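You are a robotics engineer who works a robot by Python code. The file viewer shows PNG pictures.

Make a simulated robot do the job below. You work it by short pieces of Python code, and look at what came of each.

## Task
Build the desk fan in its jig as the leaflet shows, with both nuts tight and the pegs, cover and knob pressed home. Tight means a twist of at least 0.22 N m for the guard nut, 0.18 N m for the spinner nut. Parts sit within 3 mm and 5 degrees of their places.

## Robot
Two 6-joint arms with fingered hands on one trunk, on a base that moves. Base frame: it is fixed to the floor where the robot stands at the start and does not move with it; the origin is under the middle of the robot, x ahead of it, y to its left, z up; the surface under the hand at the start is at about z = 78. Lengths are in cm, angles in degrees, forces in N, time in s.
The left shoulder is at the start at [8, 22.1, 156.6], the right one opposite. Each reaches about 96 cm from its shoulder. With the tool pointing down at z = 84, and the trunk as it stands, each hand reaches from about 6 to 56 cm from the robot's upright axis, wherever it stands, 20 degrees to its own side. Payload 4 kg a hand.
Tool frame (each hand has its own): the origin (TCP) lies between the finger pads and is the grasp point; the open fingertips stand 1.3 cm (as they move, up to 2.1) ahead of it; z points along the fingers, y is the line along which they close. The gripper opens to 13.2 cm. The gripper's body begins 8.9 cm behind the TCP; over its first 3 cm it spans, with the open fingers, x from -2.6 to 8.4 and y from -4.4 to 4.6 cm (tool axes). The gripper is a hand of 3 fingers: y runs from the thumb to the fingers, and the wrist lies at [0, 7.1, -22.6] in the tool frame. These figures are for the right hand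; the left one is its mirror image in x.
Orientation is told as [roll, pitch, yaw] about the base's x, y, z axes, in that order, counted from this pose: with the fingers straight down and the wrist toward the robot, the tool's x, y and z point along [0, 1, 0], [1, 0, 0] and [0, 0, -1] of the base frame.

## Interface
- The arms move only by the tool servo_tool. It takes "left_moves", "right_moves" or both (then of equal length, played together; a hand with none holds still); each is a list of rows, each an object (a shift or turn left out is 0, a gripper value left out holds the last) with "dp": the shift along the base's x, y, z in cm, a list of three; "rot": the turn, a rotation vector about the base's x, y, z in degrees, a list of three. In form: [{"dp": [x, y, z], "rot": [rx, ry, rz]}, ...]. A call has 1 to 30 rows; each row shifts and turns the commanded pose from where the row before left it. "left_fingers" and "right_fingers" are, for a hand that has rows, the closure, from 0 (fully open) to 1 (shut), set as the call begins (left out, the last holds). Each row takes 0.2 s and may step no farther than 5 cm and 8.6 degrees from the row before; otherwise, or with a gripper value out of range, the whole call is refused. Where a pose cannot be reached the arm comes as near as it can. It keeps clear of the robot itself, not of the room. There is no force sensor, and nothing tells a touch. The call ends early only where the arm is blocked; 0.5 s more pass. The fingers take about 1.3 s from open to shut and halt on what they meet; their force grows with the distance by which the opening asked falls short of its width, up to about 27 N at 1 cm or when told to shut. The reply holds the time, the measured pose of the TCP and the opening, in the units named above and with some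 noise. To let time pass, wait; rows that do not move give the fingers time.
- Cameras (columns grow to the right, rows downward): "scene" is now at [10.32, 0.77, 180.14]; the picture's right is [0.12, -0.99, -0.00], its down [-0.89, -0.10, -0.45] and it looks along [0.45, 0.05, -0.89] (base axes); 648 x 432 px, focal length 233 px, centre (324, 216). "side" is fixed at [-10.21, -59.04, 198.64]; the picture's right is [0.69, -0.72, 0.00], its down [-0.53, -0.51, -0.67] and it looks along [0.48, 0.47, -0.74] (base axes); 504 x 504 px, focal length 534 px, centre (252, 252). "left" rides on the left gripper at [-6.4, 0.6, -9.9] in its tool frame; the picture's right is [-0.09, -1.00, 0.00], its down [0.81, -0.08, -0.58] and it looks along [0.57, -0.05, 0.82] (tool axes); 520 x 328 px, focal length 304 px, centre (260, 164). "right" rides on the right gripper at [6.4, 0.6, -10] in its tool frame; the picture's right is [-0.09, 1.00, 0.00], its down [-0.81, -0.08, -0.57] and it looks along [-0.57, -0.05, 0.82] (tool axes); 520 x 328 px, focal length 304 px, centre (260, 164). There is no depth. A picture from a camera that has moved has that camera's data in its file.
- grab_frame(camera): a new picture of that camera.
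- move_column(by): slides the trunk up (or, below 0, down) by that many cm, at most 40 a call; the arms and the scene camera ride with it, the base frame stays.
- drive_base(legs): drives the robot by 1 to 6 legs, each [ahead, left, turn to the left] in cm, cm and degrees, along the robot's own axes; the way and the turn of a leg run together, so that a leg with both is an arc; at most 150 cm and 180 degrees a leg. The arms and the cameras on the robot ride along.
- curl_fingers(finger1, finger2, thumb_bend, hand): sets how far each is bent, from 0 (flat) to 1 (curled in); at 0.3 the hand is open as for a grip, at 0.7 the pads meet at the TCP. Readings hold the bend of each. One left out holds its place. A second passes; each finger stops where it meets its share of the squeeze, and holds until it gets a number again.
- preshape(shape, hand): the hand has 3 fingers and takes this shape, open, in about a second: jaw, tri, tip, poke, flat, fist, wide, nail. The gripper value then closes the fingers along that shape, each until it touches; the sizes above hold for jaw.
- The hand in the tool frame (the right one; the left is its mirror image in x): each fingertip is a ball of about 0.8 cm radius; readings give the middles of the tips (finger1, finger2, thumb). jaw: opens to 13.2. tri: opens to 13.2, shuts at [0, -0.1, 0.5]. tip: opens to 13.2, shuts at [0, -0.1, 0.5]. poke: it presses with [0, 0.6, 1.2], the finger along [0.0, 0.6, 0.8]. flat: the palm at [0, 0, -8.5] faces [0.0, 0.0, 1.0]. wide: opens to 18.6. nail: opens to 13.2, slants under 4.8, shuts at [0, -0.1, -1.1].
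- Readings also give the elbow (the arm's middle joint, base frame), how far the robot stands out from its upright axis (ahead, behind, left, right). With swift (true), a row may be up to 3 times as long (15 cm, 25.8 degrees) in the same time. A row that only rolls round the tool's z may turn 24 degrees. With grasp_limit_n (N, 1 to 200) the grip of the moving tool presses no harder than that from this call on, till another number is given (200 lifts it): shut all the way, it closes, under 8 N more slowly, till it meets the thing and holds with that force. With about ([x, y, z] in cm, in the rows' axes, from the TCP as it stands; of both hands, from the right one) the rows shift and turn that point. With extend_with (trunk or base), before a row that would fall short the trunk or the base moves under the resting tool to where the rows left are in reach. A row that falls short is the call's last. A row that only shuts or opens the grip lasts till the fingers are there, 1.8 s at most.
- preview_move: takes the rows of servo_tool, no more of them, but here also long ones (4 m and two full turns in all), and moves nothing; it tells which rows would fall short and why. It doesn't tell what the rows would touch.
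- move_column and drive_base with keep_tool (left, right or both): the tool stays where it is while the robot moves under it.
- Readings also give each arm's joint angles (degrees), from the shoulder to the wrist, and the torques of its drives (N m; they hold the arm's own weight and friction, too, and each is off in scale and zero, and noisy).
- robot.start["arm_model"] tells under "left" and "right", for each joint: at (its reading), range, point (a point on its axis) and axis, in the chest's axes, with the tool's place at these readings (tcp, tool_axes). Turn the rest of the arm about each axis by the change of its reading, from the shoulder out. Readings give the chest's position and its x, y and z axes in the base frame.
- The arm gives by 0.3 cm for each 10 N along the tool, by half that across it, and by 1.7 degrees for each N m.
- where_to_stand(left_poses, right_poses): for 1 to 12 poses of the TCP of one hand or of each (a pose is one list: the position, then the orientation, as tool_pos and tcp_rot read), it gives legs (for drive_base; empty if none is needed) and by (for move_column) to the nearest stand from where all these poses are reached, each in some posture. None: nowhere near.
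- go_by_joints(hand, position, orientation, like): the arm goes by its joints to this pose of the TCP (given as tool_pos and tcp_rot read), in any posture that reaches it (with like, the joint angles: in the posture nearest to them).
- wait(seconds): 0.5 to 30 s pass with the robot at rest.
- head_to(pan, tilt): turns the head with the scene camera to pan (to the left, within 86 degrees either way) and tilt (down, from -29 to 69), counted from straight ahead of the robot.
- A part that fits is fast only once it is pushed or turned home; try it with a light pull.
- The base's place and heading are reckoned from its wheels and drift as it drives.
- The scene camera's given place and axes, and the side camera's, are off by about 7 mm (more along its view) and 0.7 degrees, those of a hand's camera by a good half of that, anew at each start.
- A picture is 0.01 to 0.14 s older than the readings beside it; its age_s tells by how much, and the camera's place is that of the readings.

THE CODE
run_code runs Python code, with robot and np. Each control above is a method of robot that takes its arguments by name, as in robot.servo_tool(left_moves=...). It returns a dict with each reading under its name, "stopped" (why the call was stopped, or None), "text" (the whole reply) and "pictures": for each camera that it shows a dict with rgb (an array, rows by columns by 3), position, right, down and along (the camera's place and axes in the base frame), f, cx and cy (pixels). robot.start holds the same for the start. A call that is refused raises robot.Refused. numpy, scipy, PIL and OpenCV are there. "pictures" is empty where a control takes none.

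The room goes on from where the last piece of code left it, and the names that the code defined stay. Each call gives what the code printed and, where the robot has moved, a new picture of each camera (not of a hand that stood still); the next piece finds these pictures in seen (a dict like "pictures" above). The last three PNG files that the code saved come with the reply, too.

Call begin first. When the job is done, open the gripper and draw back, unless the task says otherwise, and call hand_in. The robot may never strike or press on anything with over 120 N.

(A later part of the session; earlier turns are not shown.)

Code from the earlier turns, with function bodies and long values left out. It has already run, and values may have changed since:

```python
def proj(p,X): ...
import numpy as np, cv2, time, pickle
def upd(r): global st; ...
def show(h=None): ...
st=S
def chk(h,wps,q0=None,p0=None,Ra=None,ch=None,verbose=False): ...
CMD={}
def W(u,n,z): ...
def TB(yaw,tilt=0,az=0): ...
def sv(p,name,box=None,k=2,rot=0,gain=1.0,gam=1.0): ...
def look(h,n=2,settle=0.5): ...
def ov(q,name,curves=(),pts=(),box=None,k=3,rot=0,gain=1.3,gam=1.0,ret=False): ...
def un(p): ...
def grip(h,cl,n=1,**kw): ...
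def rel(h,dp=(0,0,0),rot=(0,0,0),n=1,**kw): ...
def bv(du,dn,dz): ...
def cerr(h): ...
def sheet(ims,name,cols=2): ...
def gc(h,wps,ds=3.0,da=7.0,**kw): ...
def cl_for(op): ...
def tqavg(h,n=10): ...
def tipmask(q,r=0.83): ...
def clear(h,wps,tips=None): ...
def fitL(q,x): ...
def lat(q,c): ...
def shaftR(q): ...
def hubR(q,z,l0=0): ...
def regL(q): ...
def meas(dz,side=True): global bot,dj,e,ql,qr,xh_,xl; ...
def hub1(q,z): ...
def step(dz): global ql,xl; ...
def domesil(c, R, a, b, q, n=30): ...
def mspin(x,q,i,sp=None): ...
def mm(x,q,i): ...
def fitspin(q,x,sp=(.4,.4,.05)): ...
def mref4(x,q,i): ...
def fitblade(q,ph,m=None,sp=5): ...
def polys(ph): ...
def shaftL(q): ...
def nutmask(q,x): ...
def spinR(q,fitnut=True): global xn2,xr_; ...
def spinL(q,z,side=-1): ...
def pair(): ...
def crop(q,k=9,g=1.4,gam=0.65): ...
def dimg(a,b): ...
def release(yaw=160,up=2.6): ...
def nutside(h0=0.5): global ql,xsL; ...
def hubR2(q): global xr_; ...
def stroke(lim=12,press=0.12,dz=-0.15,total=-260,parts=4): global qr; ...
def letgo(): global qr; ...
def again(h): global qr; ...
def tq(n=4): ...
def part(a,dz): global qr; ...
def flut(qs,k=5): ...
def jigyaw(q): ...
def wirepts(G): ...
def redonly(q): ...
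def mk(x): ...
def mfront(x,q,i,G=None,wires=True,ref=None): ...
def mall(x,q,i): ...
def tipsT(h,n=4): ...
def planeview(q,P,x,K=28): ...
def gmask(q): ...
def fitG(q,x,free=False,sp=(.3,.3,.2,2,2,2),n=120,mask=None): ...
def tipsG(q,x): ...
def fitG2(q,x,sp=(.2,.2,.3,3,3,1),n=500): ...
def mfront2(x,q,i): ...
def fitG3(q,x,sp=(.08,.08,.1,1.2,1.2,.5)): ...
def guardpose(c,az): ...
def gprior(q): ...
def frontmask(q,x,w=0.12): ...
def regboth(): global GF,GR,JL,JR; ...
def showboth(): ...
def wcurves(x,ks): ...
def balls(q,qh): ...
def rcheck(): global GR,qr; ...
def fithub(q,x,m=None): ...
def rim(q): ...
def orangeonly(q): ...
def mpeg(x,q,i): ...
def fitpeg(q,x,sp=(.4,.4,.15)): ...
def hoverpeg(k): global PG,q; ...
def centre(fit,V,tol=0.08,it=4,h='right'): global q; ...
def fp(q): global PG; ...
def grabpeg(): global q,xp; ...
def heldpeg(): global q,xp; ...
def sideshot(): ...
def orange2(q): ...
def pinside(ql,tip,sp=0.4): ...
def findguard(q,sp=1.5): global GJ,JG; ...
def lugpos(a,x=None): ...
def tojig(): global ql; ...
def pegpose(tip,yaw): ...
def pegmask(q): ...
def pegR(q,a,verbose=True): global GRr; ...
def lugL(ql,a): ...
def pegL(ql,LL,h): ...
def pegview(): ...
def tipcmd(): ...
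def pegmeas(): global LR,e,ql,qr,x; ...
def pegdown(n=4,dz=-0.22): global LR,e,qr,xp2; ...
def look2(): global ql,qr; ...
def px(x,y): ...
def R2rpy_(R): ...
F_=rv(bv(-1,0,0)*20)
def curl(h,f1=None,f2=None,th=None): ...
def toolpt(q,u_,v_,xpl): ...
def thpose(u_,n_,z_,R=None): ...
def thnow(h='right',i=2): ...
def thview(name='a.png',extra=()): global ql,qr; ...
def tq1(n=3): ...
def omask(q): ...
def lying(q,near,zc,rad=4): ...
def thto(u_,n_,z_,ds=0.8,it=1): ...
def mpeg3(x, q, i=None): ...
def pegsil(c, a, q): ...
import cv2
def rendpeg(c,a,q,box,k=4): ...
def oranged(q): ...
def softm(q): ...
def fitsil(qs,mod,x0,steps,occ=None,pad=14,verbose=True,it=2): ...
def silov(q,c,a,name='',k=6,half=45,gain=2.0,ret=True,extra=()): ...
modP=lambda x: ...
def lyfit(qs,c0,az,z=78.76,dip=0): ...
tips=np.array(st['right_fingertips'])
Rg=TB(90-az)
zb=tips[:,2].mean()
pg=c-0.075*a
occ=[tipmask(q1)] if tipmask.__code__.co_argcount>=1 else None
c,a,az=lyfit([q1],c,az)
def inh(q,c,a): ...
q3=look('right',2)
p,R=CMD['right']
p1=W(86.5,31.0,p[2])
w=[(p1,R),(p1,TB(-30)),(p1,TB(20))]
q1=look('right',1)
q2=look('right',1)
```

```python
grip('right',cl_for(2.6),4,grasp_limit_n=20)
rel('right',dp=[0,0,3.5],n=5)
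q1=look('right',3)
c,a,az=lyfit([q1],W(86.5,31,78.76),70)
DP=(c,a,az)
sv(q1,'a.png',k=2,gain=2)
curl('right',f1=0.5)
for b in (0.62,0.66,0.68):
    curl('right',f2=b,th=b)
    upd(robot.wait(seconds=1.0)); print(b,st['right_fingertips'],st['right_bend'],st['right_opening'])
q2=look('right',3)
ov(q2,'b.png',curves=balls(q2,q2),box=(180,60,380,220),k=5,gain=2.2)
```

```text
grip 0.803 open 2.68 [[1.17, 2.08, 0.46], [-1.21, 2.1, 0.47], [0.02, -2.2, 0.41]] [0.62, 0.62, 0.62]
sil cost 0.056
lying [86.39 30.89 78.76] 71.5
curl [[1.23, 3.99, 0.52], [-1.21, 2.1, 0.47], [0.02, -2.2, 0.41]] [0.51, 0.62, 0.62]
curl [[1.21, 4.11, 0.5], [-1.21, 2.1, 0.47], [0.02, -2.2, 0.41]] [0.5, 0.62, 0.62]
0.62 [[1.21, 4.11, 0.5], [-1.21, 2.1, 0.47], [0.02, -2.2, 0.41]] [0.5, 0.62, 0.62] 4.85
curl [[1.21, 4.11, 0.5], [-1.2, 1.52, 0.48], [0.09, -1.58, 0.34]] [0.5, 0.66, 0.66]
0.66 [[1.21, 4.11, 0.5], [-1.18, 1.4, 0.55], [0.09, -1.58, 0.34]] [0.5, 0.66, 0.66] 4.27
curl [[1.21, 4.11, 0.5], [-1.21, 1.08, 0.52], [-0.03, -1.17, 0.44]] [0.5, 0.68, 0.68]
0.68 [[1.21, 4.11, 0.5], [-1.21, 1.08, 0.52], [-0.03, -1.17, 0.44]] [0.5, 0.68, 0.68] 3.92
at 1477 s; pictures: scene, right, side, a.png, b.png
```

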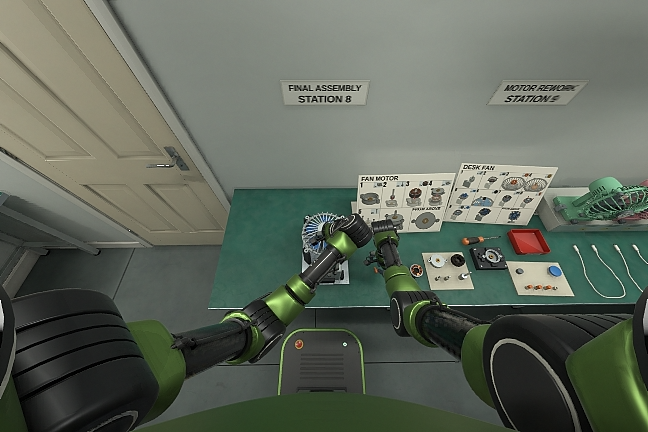

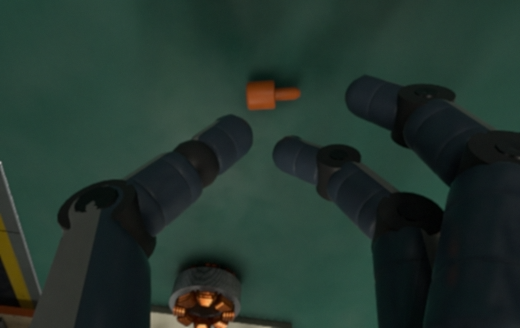

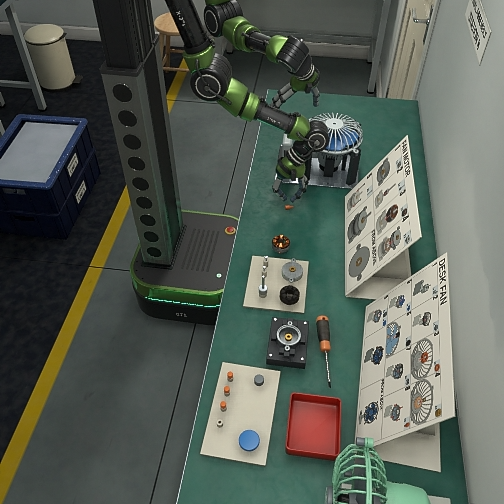

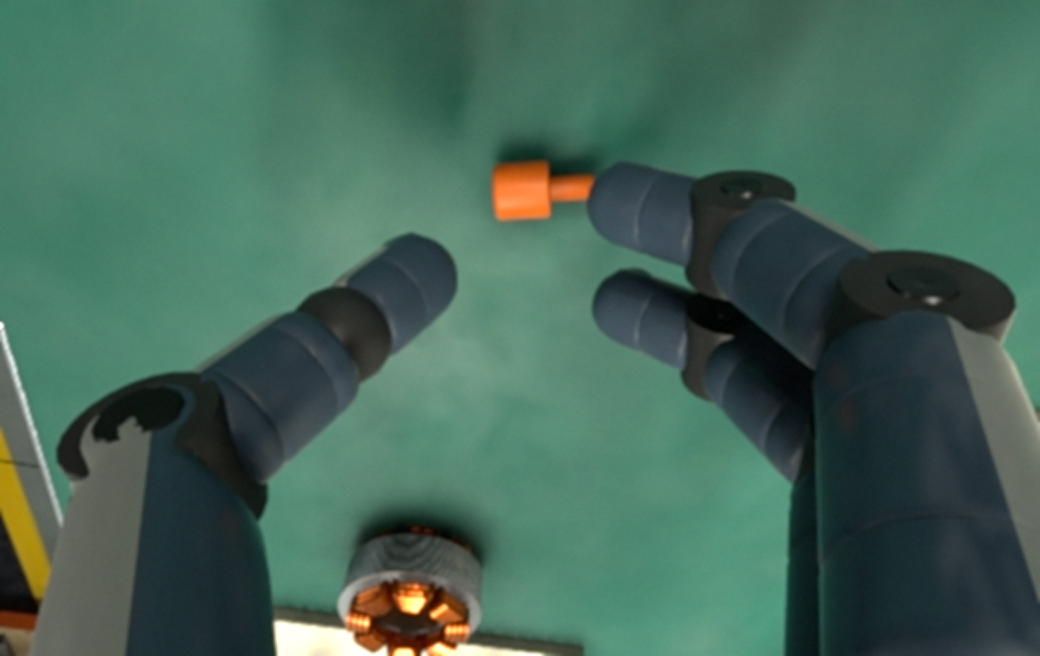

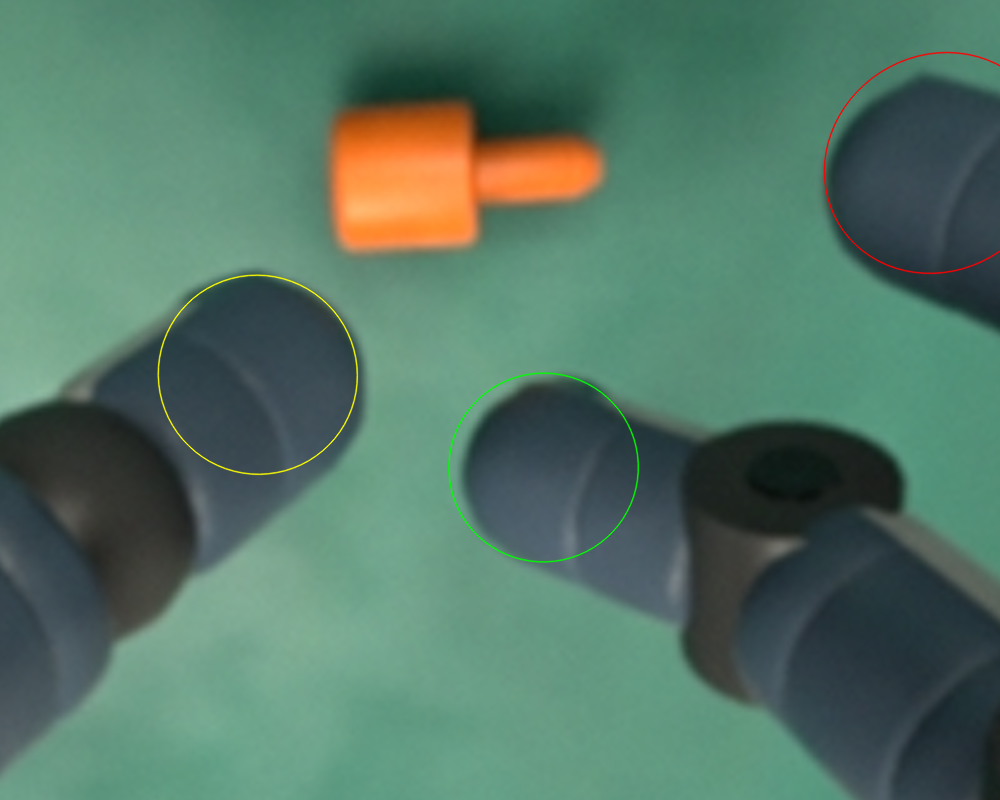

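```python
Tt=np.array([0,-1.38,0.40]); Ff=np.array([-1.2,1.29,0.5])
e_=(Ff-Tt)/np.linalg.norm(Ff-Tt); f_=np.cross(e_,[0,0,1.]); f_/=np.linalg.norm(f_); z_=np.cross(f_,e_)
PF=np.c_[f_,e_,z_]; PC=Tt+e_*1.515
print(np.round(PF,3),PC)
UP=np.array([0,0,1.])
def hv(az): return bv(np.cos(np.radians(az)),np.sin(np.radians(az)),0)
def pickR(az,t):
    a=hv(az); s,c_=np.sin(np.radians(t)),np.cos(np.radians(t))
    return np.c_[a*c_+UP*s,hv(az+90),a*s-UP*c_]@PF.T
def setR(azo,t):   # hand leans toward azo by t, camera underneath
    a=hv(azo); s,c_=np.sin(np.radians(t)),np.cos(np.radians(t))
    return np.c_[a*c_-UP*s,hv(azo+90),-a*s-UP*c_]@PF.T
c,a,az=DP
Rk=pickR(az,55); print(np.linalg.det(Rk))
pk=np.r_[c[:2],78.97]-Rk@PC
w=[(pk+[0,0,6],TB(-10)),(pk+[0,0,6],Rk),(pk,Rk)]
print(chk('right',w),clear('right',w),'wrist',un(pk+Rk@np.array([0,7.1,-22.6])))
L225=lugpos(225); print(un(L225))
for azo in (225,245,265):
    Rs=setR(azo,35); ps=L225+[0,0,2.2]-Rs@PC
    pm=W(88,27,97)
    w2=w+[(pk+[0,0,10],Rk),(pm,F_@TB(20)),(pm,F_@TB(90)),(pm,Rs),(ps+[0,0,3],Rs),(ps,Rs)]
    print(azo,chk('right',w2),'wrist',un(ps+Rs@np.array([0,7.1,-22.6])),'cam',un(ps+Rs@np.array([6.4,0.6,-10])),'f1',un(ps+Rs@np.array([1.2,4.1,0.5])))
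```

```text
[[ 0.91 -0.41  0.01]
 [ 0.41  0.91 -0.03]
 [-0.    0.03  1.  ]] [-0.62  0.    0.45]
0.9999999999999999
(np.float64(0.0), np.float64(2.7), array([ 31.,  -5.,   0.,  53.,  52., -69., -30.])) -0.2 wrist [75.83 16.45 95.15]
[101.84  35.37  92.29]
225 (np.float64(2.21), np.float64(0.0), array([ -14.,  -18.,    0.,   97.,  -23.,  -21., -116.])) wrist [ 94.24  20.08 111.54] cam [91.89 29.21 99.17] f1 [102.    31.29  92.62]
245 (np.float64(0.0), np.float64(0.9), array([-27., -18.,   0.,  97., -58., -44., -69.])) wrist [ 99.93  18.4  111.54] cam [94.59 26.18 99.17] f1 [103.39  31.59  92.62]
265 (np.float64(0.0), np.float64(0.9), array([-38., -12.,   0.,  93., -62., -70., -52.])) wrist [105.84  18.77 111.54] cam [98.17 24.25 99.17] f1 [104.58  32.35  92.62]
at 1477 s; pictures: none, as the robot has not moved
```

```python
curl('right',f2=0.63,th=0.655)
gc('right',[(pk+[0,0,6],TB(-10)),(pk+[0,0,5],Rk)],ds=1.5,da=5)
gc('right',[(pk+[0,0,2.2],Rk)],ds=0.8)
def pinchinfo(q,c,a):
    ct=q['tR'].T@(c-q['tp'])-PC
    pw=q['tp']+q['tR']@PC
    print('head-pinch (along,across,up) ',np.round([(c-pw)@hv(DP[2]),(c-pw)@hv(DP[2]+90),(c-pw)[2]],2),'axis in pinch frame',np.round(PF.T@q['tR'].T@a,2),'cerr',cerr('right'))
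q1=look('right',3)
def occm(q): return (np.asarray(tipmask(q))>0)
def lyfit(qs,c0,az,z=78.76,dip=0):
    x=fitsil(qs,lambda x:mpeg3(np.r_[x[:2],z,x[2],dip],None),np.r_[c0[:2],az],[0.2,0.2,8],occ=[occm(q) for q in qs])
    c,a=mpeg3(np.r_[x[:2],z,x[2],dip],None); print('lying',un(c),round(x[2],1)); return c,a,x[2]
c,a,az=lyfit([q1],c,az); pinchinfo(q1,c,a)
silov(q1,c,a,'a.png',half=80,k=5,ret=False,extra=balls(q1,q1))
```

```text
curl [[1.21, 4.11, 0.5], [-1.17, 1.86, 0.52], [0.08, -1.71, 0.43]] [0.5, 0.63, 0.65]
sil cost 0.021
lying [86.31 30.89 78.76] 71.4
head-pinch (along,across,up)  [-0.07  0.01 -2.2 ] axis in pinch frame [0.58 0.   0.82] cerr [-0.02  0.01 -0.25  0.35  0.03  0.25]
at 1484 s; pictures: scene, right, side, a.png
```

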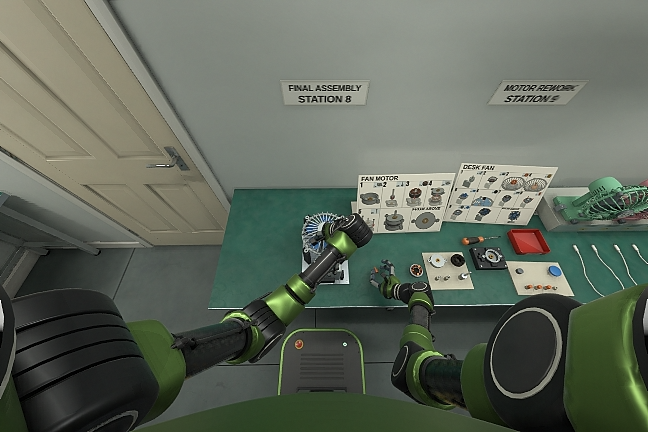

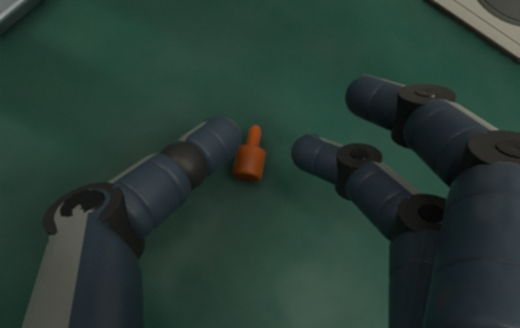

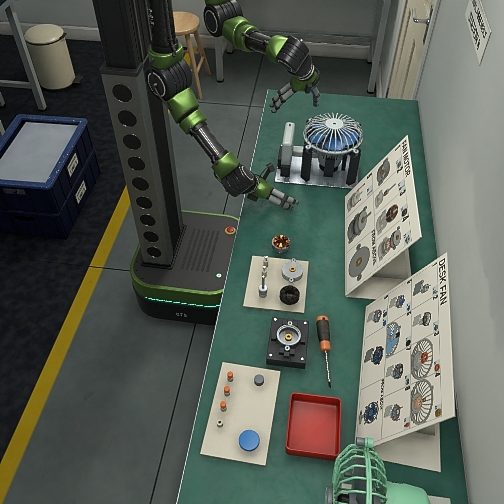

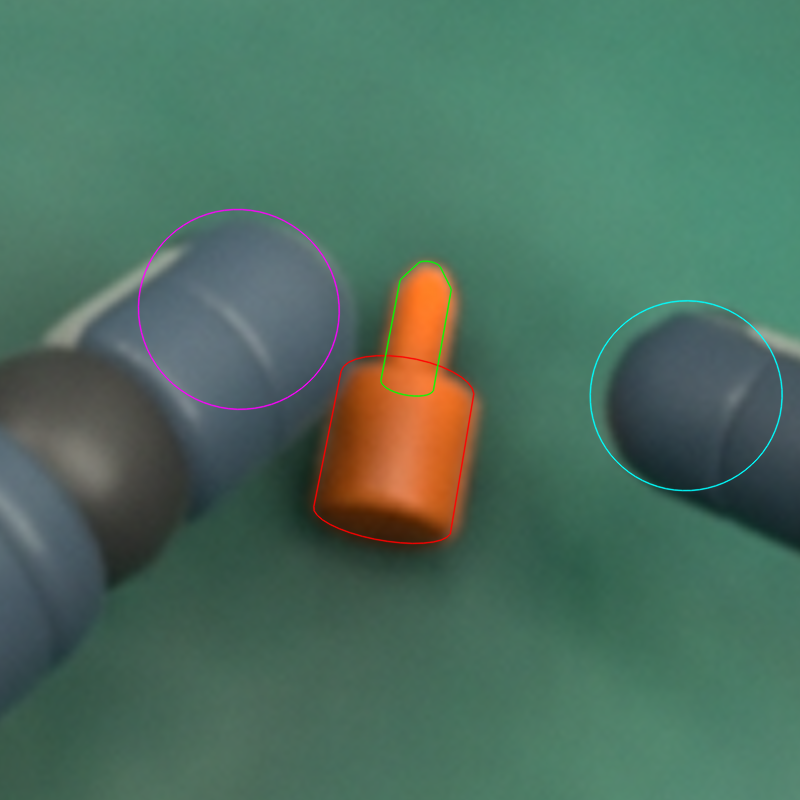

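```python
def rendpeg(c,a,q,box,k=4):
    im=np.zeros(((box[3]-box[1])*k,(box[2]-box[0])*k),np.uint8)
    for P_ in pegsil(c,a,q):
        uv=(np.asarray(proj(q,P_))-box[:2])*k-0.5
        hull=cv2.convexHull(np.round(uv*16).astype(np.int32))
        cv2.fillConvexPoly(im,hull,255,cv2.LINE_AA,4)
    return im/255.
rel('right',dp=hv(az)*(-0.07)+hv(az+90)*(-0.1)+[0,0,-1.2],n=4)
q1=look('right',3); c,a,az=lyfit([q1],c,az); pinchinfo(q1,c,a)
t0=tqavg('right',4)
ims=[silov(q1,c,a,half=70,k=4,extra=balls(q1,q1))]
for dz in (-0.45,-0.2):
    rel('right',dp=[0,0,dz],n=2)
    f=tq1(3)
    q1=look('right',3); c,a,az=lyfit([q1],c,az); pinchinfo(q1,c,a); print('thumb',un(thnow()),'F',f[:3])
    ims.append(silov(q1,c,a,half=70,k=4,extra=balls(q1,q1)))
sheet(ims,'a.png',3)
```

```text
sil cost 0.020
lying [86.41 30.88 78.76] 71.5
head-pinch (along,across,up)  [-0.03  0.11 -1.17] axis in pinch frame [0.58 0.   0.82] cerr [ 0.15  0.02 -0.09  0.35  0.03  0.25]
sil cost 0.024
lying [86.31 30.82 78.76] 71.2
head-pinch (along,across,up)  [-0.05  0.07 -0.62] axis in pinch frame [ 0.58 -0.    0.82] cerr [-0.2  -0.03 -0.21  0.33  0.17  0.28]
thumb [88.01 30.17 79.24] F [-0.1  0.2  0.5]
sil cost 0.019
lying [86.29 30.9  78.76] 71.2
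head-pinch (along,across,up)  [ 0.08  0.03 -0.58] axis in pinch frame [ 0.58 -0.    0.82] cerr [-0.25 -0.03 -0.04  0.33  0.17  0.28]
thumb [87.97 30.16 79.21] F [ 0.1 -0.4 -0.5]
at 1494 s; pictures: scene, right, side, a.png
```

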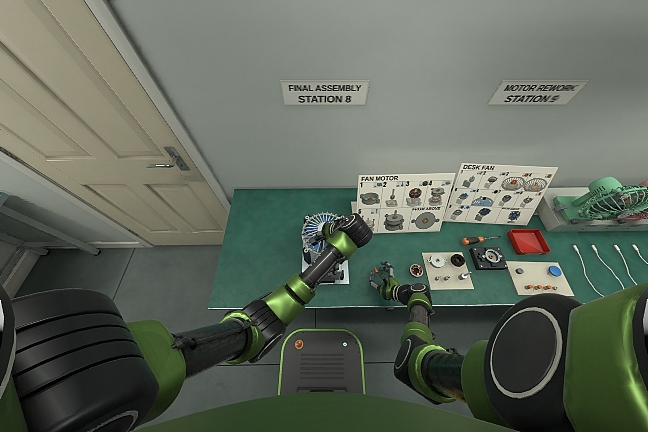

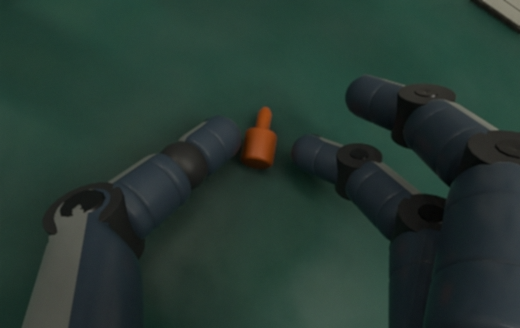

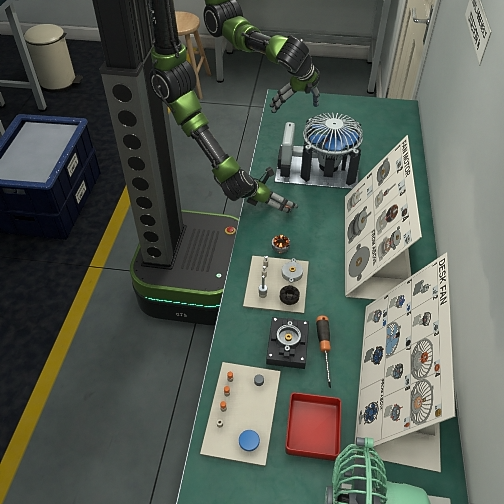

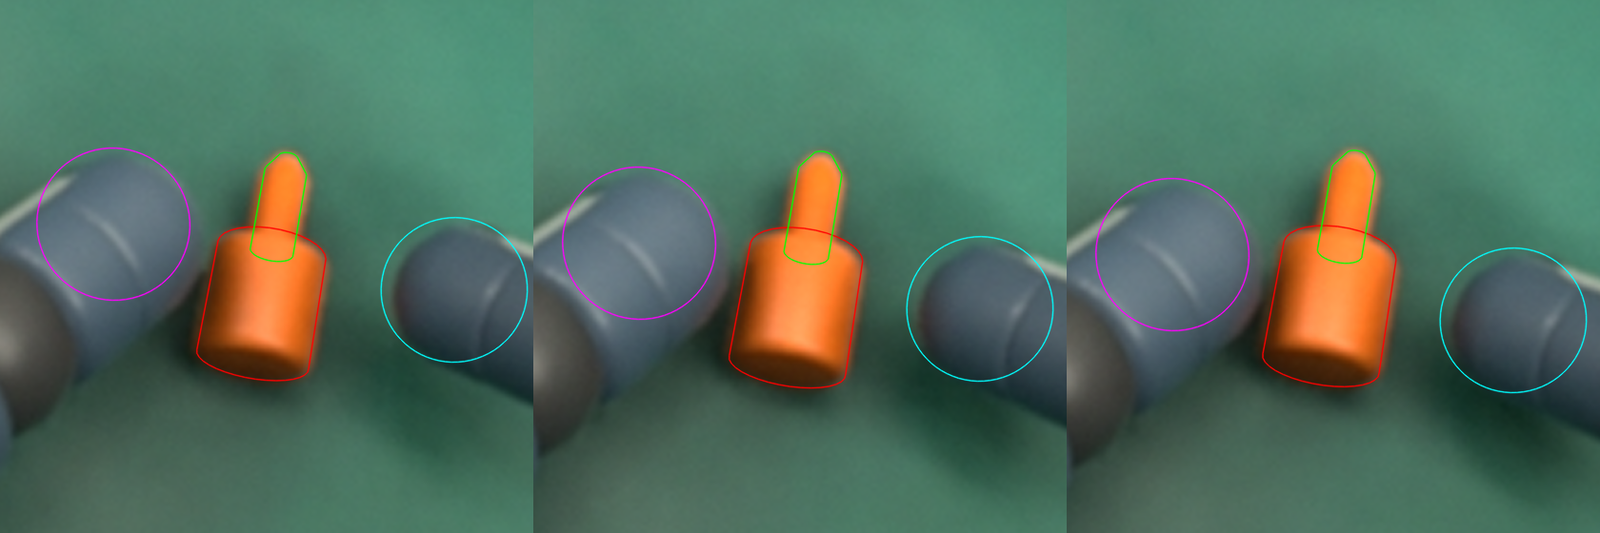

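```python
ims=[]
for dz in (-0.18,-0.12,-0.1):
    rel('right',dp=[0,0,dz],n=2)
    f=tq1(4)
    q1=look('right',3); c,a,az=lyfit([q1],c,az); pinchinfo(q1,c,a); print('thumb',un(thnow()),st['right_fingertips'][2],'F',f[:3])
    ims.append(silov(q1,c,a,half=70,k=4,extra=balls(q1,q1)))
    if f[2]<-2.2: break
sheet(ims,'a.png',3)
```

```text
sil cost 0.021
lying [86.28 30.87 78.76] 71.4
head-pinch (along,across,up)  [ 0.33  0.18 -0.52] axis in pinch frame [0.58 0.01 0.82] cerr [-0.04 -0.38  0.05  0.19  0.13  0.42]
thumb [88.08 29.86 79.01] [-0.04, -1.66, 0.51] F [ 1.1 -0.6 -5.2]
at 1497 s; pictures: scene, right, side, a.png
```

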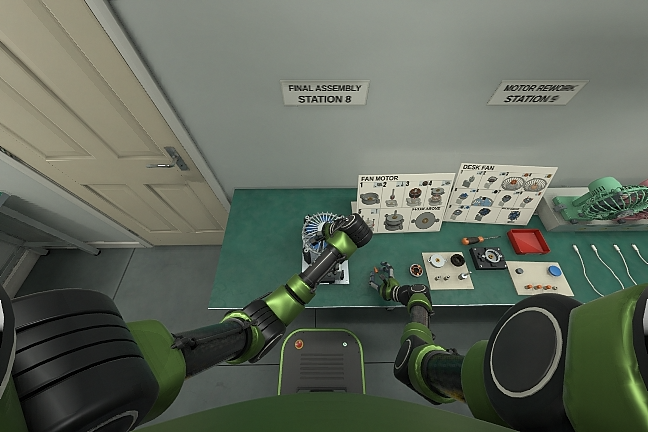

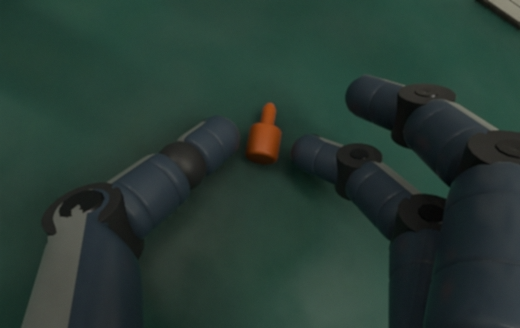

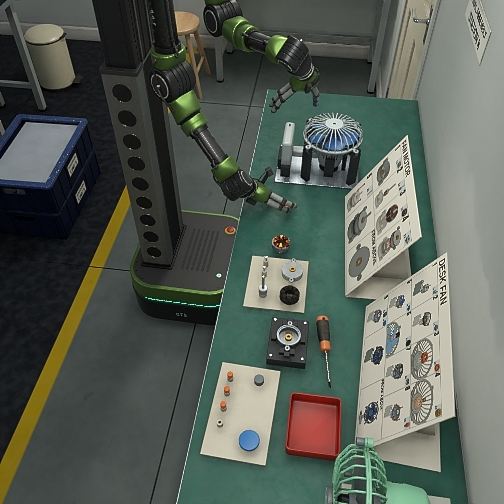

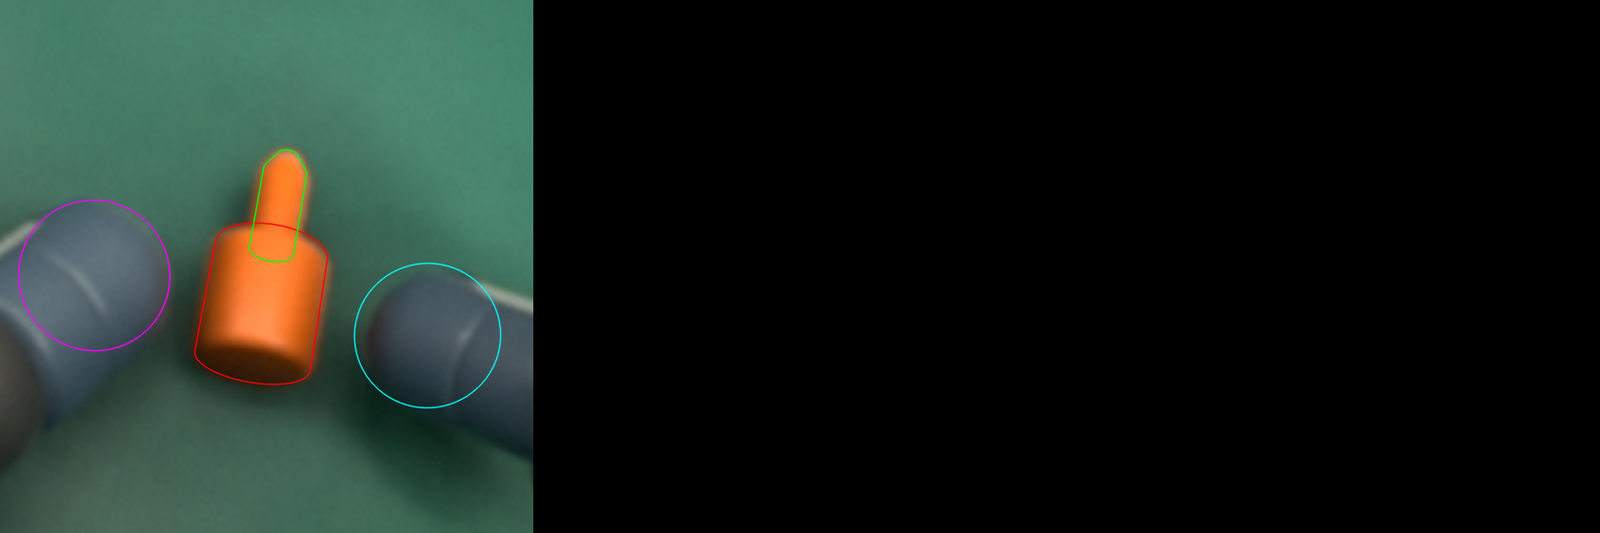

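```python
rel('right',dp=hv(az)*0.27+hv(az+90)*0.05+[0,0,0.08],n=2,grasp_limit_n=5)
f=tq1(3)
q1=look('right',3); c,a,az=lyfit([q1],c,az); pinchinfo(q1,c,a); print('thumb',un(thnow()),st['right_fingertips'][2],'F',f[:3])
silov(q1,c,a,'a.png',half=70,k=5,extra=balls(q1,q1),ret=False)
```

```text
sil cost 0.023
lying [86.32 30.81 78.76] 71.4
head-pinch (along,across,up)  [-0.04  0.07 -0.45] axis in pinch frame [0.58 0.   0.82] cerr [-0.04 -0.35 -0.06  0.35  0.03  0.25]
thumb [88.12 30.16 78.97] [-0.04, -1.66, 0.51] F [ 1.1 -2.8 -5.8]
at 1500 s; pictures: scene, right, side, a.png
```

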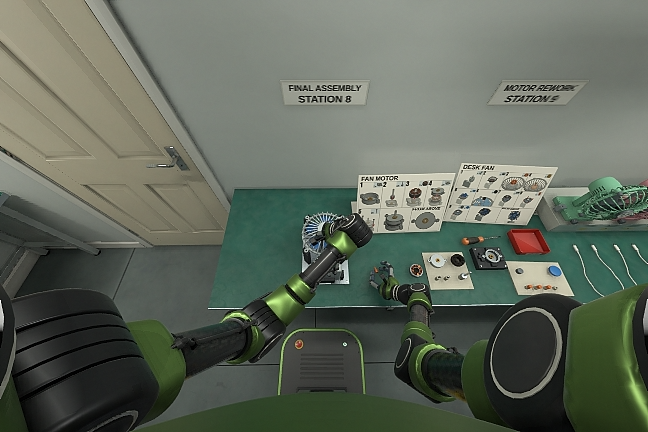

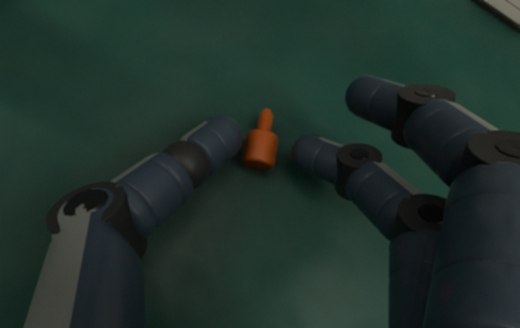

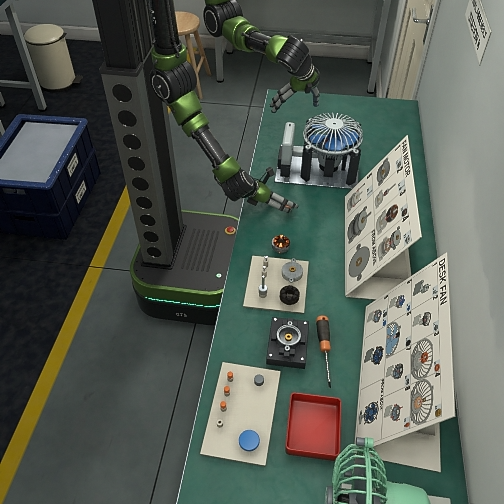

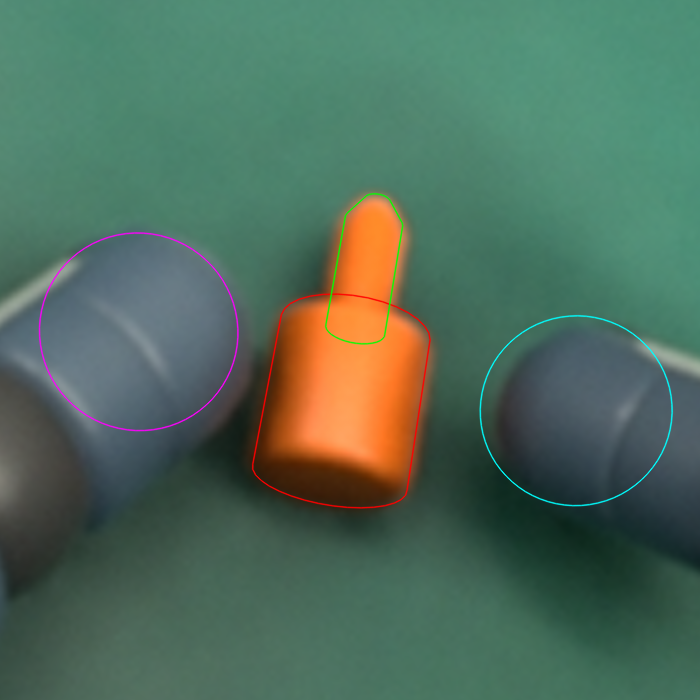

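```python
curl('right',f2=0.678,th=0.678)
for i in range(2):
    upd(robot.wait(seconds=0.8)); print(st['right_fingertips'],st['right_bend'])
q1=look('right',2)
rel('right',dp=[0,0,1.0],n=4)
q2=look('right',2)
upd(robot.wait(seconds=10)); print(st['right_fingertips'],st['right_bend'])
q3=look('right',2)
sheet([ov(QQ,'',box=(200,80,330,200),k=4,gain=2.0,ret=True) for QQ in (q1,q2,q3)],'a.png',3)
for QQ in (q1,q2,q3):
    m=softm(QQ)[80:200,200:330]; yy,xx=np.mgrid[:120,:130]; print((m*xx).sum()/m.sum()+200,(m*yy).sum()/m.sum()+80,m.sum())
```

```text
curl [[1.21, 4.11, 0.5], [-1.24, 1.42, 0.49], [-0.02, -1.32, 0.39]] [0.5, 0.66, 0.67]
[[1.21, 4.11, 0.5], [-1.24, 1.42, 0.49], [0.01, -1.43, 0.41]] [0.5, 0.67, 0.67]
[[1.21, 4.11, 0.5], [-1.24, 1.42, 0.49], [0.01, -1.43, 0.41]] [0.5, 0.67, 0.67]
[[1.21, 4.11, 0.5], [-1.24, 1.42, 0.49], [0.01, -1.43, 0.41]] [0.5, 0.67, 0.67]
262.1358026910806 147.2940698104111 1503.9340504099096
256.2922224129202 158.73667697040196 1251.947139761771
256.3701454478006 158.65849868684006 1251.2383664978745
at 1516 s; pictures: scene, right, side, a.png
```

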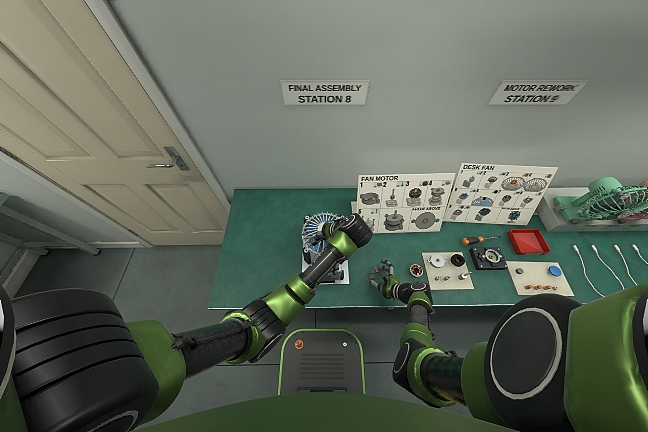

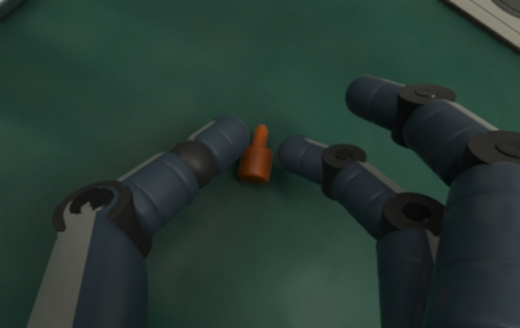

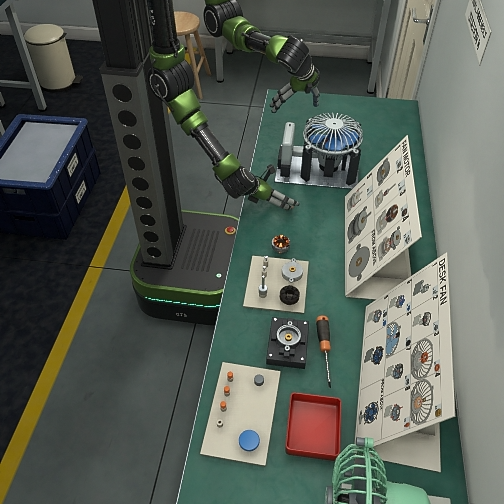

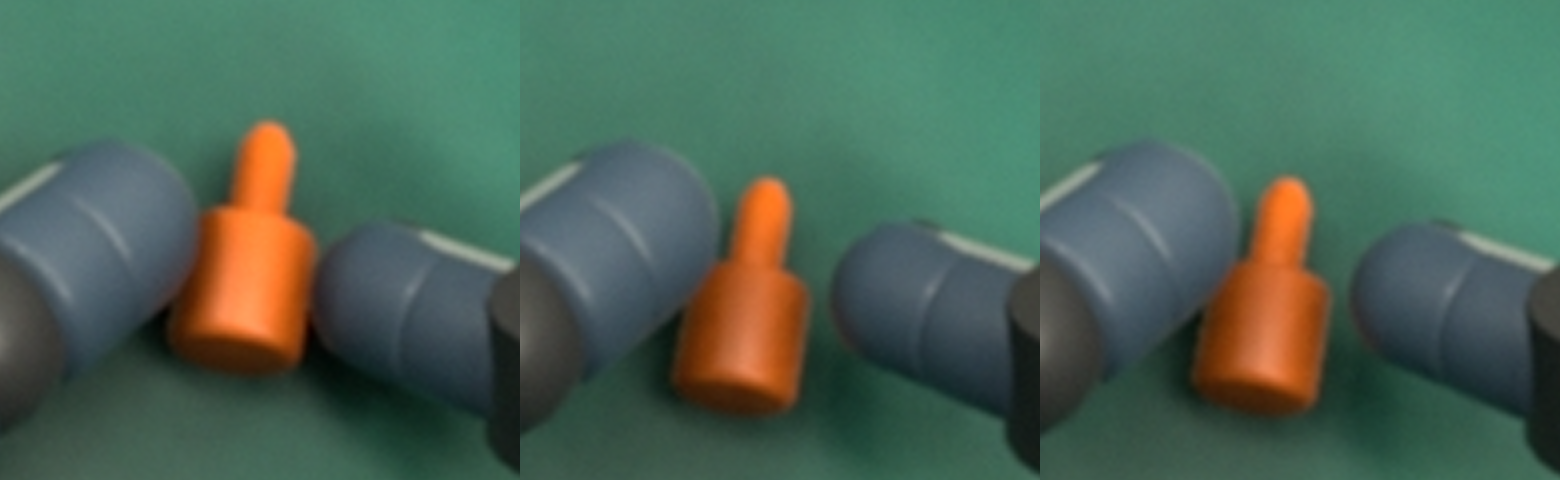

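```python
rel('right',dp=[0,0,1.5],n=3)
curl('right',f2=0.678,th=0.678)
for i in range(3):
    upd(robot.wait(seconds=0.8)); print(st['right_fingertips'],st['right_bend'])
r=curl('right',f2=0.69,th=0.69)
print(r['text'][:900])
for i in range(3):
    upd(robot.wait(seconds=0.8)); print(st['right_fingertips'],st['right_bend'])
```

```text
curl [[1.21, 4.11, 0.5], [-1.24, 1.42, 0.49], [0.01, -1.43, 0.41]] [0.5, 0.67, 0.67]
[[1.21, 4.11, 0.5], [-1.24, 1.42, 0.49], [0.01, -1.43, 0.41]] [0.5, 0.67, 0.67]
[[1.21, 4.11, 0.5], [-1.24, 1.42, 0.49], [0.01, -1.43, 0.41]] [0.5, 0.67, 0.67]
[[1.21, 4.11, 0.5], [-1.24, 1.42, 0.49], [0.01, -1.43, 0.41]] [0.5, 0.67, 0.67]
curl [[1.21, 4.11, 0.5], [-1.22, 1.03, 0.47], [0.11, -1.02, 0.45]] [0.5, 0.69, 0.69]
t: 1521.0
left_tool_pos: [106.45, 41.71, 101.93]
left_tcp_rot: [-19.5, -5.6, 152.8]
left_opening: 13.09
left_shape: jaw
left_bend: [0.3, 0.3, 0.3]
left_fingertips: [[-1.22, 7.45, 0.51], [1.25, 7.46, 0.42], [0.05, -7.52, 0.38]]
left_joint angles: [-44.0, 9.9, 0.0, 89.3, -39.1, -99.8, -124.5]
left_joint torques: [0.98, 11.88, 1.43, 8.73, -0.7, -0.09, -0.06]
left_elbow: [103.16, 71.66, 122.27]
right_tool_pos: [88.18, 26.49, 82.33]
right_tcp_rot: [52.0, -20.6, -111.9]
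right_opening: 3.76
right_shape: fingers
right_bend: [0.5, 0.69, 0.69]
right_fingertips: [[1.21, 4.11, 0.5], [-1.22, 1.03, 0.47], [0.11, -1.02, 0.45]]
right_joint angles: [31.6, -8.8, 0.0, 63.9, 50.2, -73.3, -24.6]
right_joint torques: [-0.22, 4.3, -0.07, 6.68, 0.73, -0.42, -0.01]
right_elbow: [68.97, 57.41, 120.62]
trunk travel left (down, up): [-83.6, 0.4]
robot x, y, heading: [81.97, 74.98, -53.5]
stands out: [49.5, 29.0, 32
[[1.21, 4.11, 0.5], [-1.22, 1.03, 0.47], [0.11, -1.02, 0.45]] [0.5, 0.69, 0.69]
[[1.21, 4.11, 0.5], [-1.22, 1.03, 0.47], [0.11, -1.02, 0.45]] [0.5, 0.69, 0.69]
[[1.21, 4.11, 0.5], [-1.22, 1.03, 0.47], [0.11, -1.02, 0.45]] [0.5, 0.69, 0.69]
at 1523 s; pictures: scene, right, side
```

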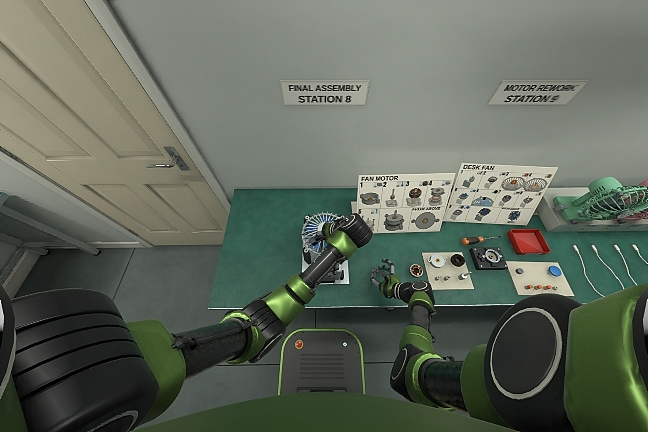

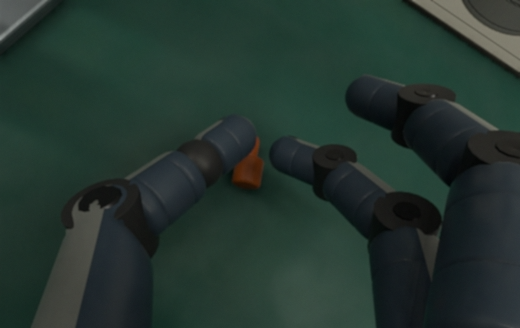

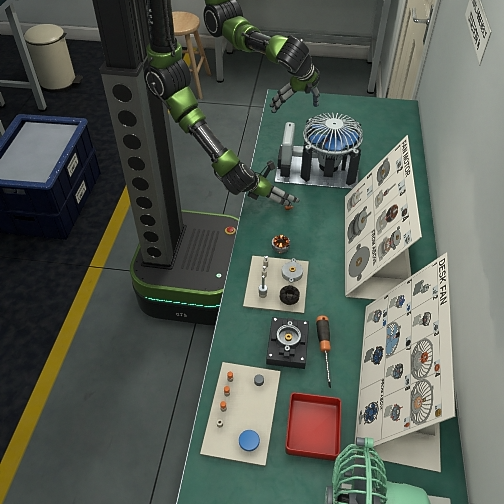

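```python
curl('right',f2=0.63,th=0.65); upd(robot.wait(seconds=1.0)); print(st['right_fingertips'])
q1=look('right',3); c,a,az=lyfit([q1],c,az); pinchinfo(q1,c,a)
def topinch(q,c,up,al=0.0,ac=0.08,g=1.0,n=3):
    pw=q['tp']+q['tR']@PC; d=(c-pw)
    dp=hv(az)*(d@hv(az)-al)*g+hv(az+90)*(d@hv(az+90)-ac)*g+UP*(d[2]+up)
    rel('right',dp=dp,n=n)
topinch(q1,c,1.1,n=5)
q1=look('right',3); c,a,az=lyfit([q1],c,az); pinchinfo(q1,c,a)
t0=tqavg('right',4)
topinch(q1,c,0.5,g=0.8)
f=tq1(3)
q1=look('right',3); c,a,az=lyfit([q1],c,az); pinchinfo(q1,c,a); print('thumb',un(thnow()),'F',f[:3])
silov(q1,c,a,'a.png',half=70,k=5,extra=balls(q1,q1),ret=False)
```

```text
curl [[1.21, 4.11, 0.5], [-1.24, 1.61, 0.49], [-0.03, -1.87, 0.31]] [0.5, 0.65, 0.64]
[[1.21, 4.11, 0.5], [-1.2, 1.89, 0.47], [-0.03, -1.87, 0.31]]
sil cost 0.026
lying [86.17 30.84 78.76] 71.5
head-pinch (along,across,up)  [-0.27  0.21 -2.94] axis in pinch frame [0.58 0.   0.82] cerr [ 0.   -0.09 -0.11  0.22 -0.01  0.28]
sil cost 0.019
lying [86.13 30.82 78.76] 71.0
head-pinch (along,across,up)  [ 0.02  0.07 -1.2 ] axis in pinch frame [ 0.58 -0.    0.82] cerr [-0.22 -0.11  0.03  0.27  0.08  0.28]
sil cost 0.026
lying [86.1  30.95 78.76] 71.2
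head-pinch (along,across,up)  [ 0.    0.16 -0.37] axis in pinch frame [ 0.58 -0.    0.82] cerr [-0.01 -0.07 -0.1   0.22 -0.    0.18]
thumb [88.06 30.13 78.98] F [ 0.3 -1.  -2.3]
at 1533 s; pictures: scene, right, side, a.png
```

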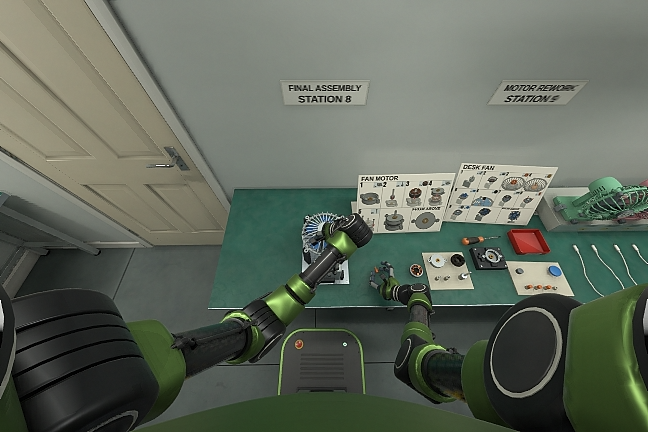

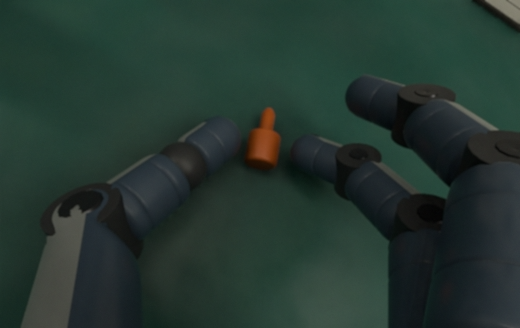

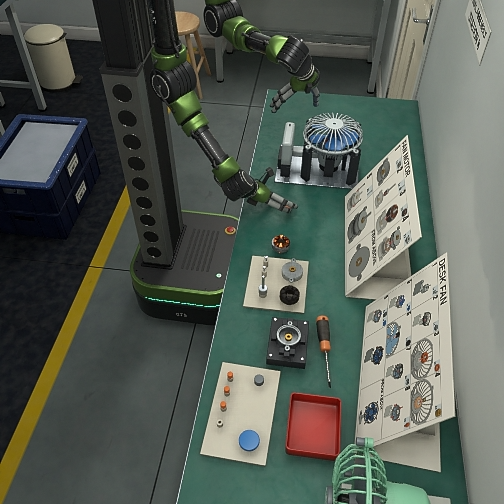

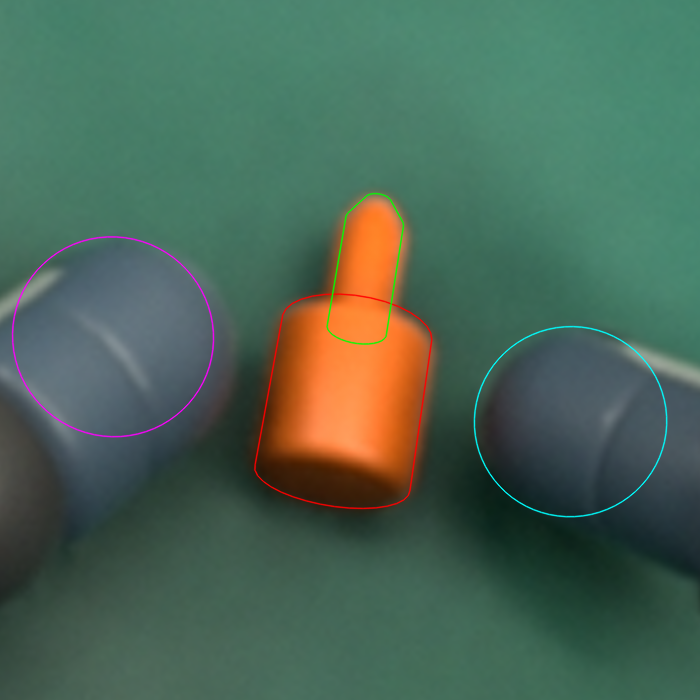

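```python
curl('right',f2=0.69,th=0.69)
for i in range(3):
    upd(robot.wait(seconds=0.8)); print(st['right_fingertips'],st['right_bend'])
q1=look('right',2)
rel('right',dp=[0,0,0.8],n=4)
q2=look('right',2)
upd(robot.wait(seconds=15)); print(st['right_fingertips'],st['right_bend'])
q3=look('right',2)
sheet([ov(QQ,'',box=(200,80,330,200),k=4,gain=2.0,ret=True) for QQ in (q1,q2,q3)],'a.png',3)
def cen(QQ):
    m=softm(QQ)[80:200,200:330]; yy,xx=np.mgrid[:120,:130]; return np.round([(m*xx).sum()/m.sum()+200,(m*yy).sum()/m.sum()+80,m.sum()],2)
for QQ in (q1,q2,q3): print(cen(QQ))
```

```text
curl [[1.21, 4.11, 0.5], [-1.13, 1.22, 0.68], [-0.01, -1.19, 0.49]] [0.5, 0.67, 0.69]
[[1.21, 4.11, 0.5], [-1.13, 1.22, 0.68], [0.0, -1.0, 0.38]] [0.5, 0.67, 0.69]
[[1.21, 4.11, 0.5], [-1.13, 1.22, 0.68], [0.0, -1.0, 0.38]] [0.5, 0.67, 0.69]
[[1.21, 4.11, 0.5], [-1.13, 1.22, 0.68], [0.0, -1.0, 0.38]] [0.5, 0.67, 0.69]
[[1.21, 4.11, 0.5], [-1.13, 1.22, 0.68], [0.0, -1.0, 0.38]] [0.5, 0.67, 0.69]
[ 263.4   143.89 1307.51]
[ 262.71  144.22 1287.58]
[ 262.71  144.29 1288.46]
at 1555 s; pictures: scene, right, side, a.png
```

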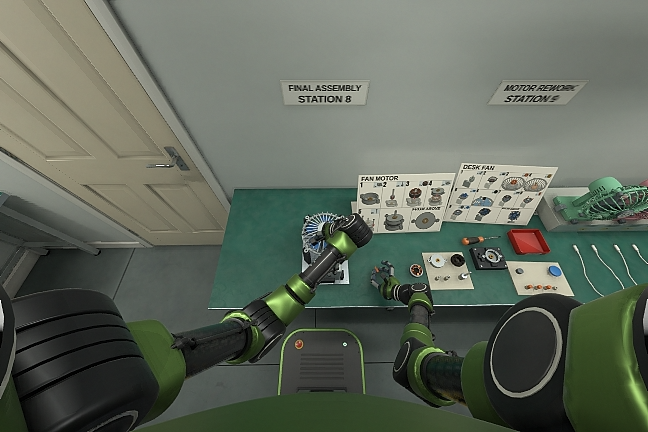

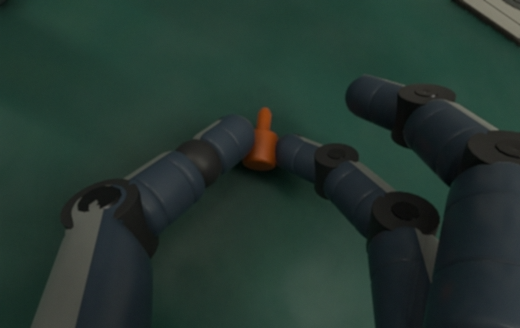

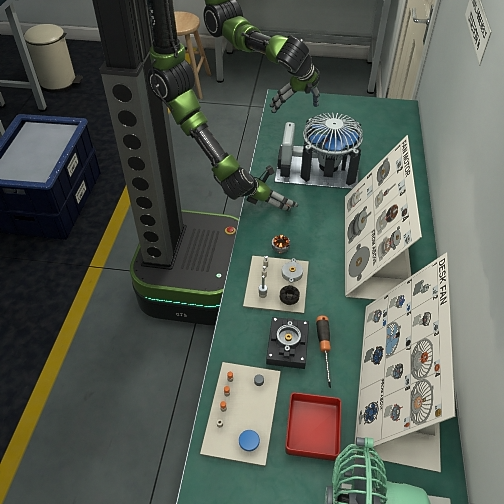

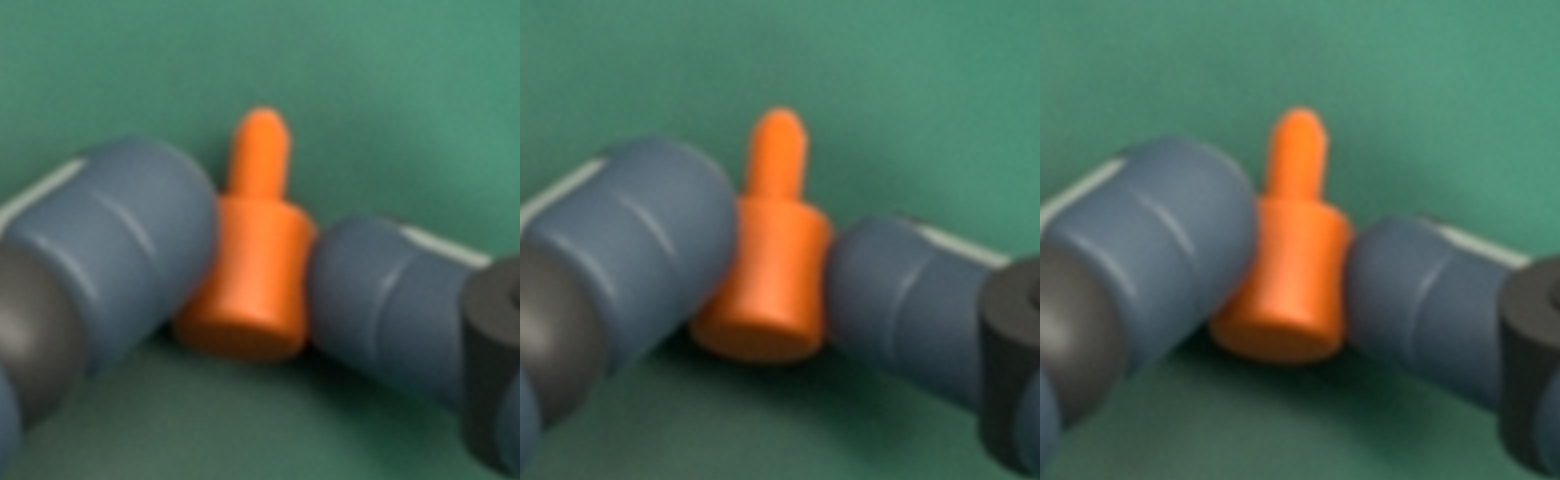

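```python
rel('right',dp=[0,0,-0.75],n=5)
curl('right',f2=0.62,th=0.655); upd(robot.wait(seconds=1.5)); print(st['right_fingertips'])
rel('right',dp=[0,0,1.8],n=4)
curl('right',f2=0.62,th=0.678); upd(robot.wait(seconds=1.5)); print(st['right_fingertips'],st['right_bend'])
q1=look('right',3); c,a,az=lyfit([q1],c,az); pinchinfo(q1,c,a)
silov(q1,c,a,'a.png',half=70,k=5,extra=balls(q1,q1),ret=False)
```

```text
curl [[1.21, 4.11, 0.5], [-1.16, 1.84, 0.76], [-0.02, -1.67, 0.45]] [0.5, 0.63, 0.65]
[[1.21, 4.11, 0.5], [-1.2, 2.19, 0.57], [-0.02, -1.67, 0.45]]
curl [[1.21, 4.11, 0.5], [-1.18, 2.1, 0.51], [0.0, -1.31, 0.44]] [0.5, 0.62, 0.67]
[[1.21, 4.11, 0.5], [-1.18, 2.1, 0.51], [0.0, -1.31, 0.44]] [0.5, 0.62, 0.67]
sil cost 0.042
lying [86.16 30.87 78.76] 66.8
head-pinch (along,across,up)  [ 0.12  0.04 -2.31] axis in pinch frame [ 0.58 -0.08  0.81] cerr [-0.1  -0.13  0.05  0.22 -0.01  0.38]
at 1563 s; pictures: scene, right, side, a.png
```

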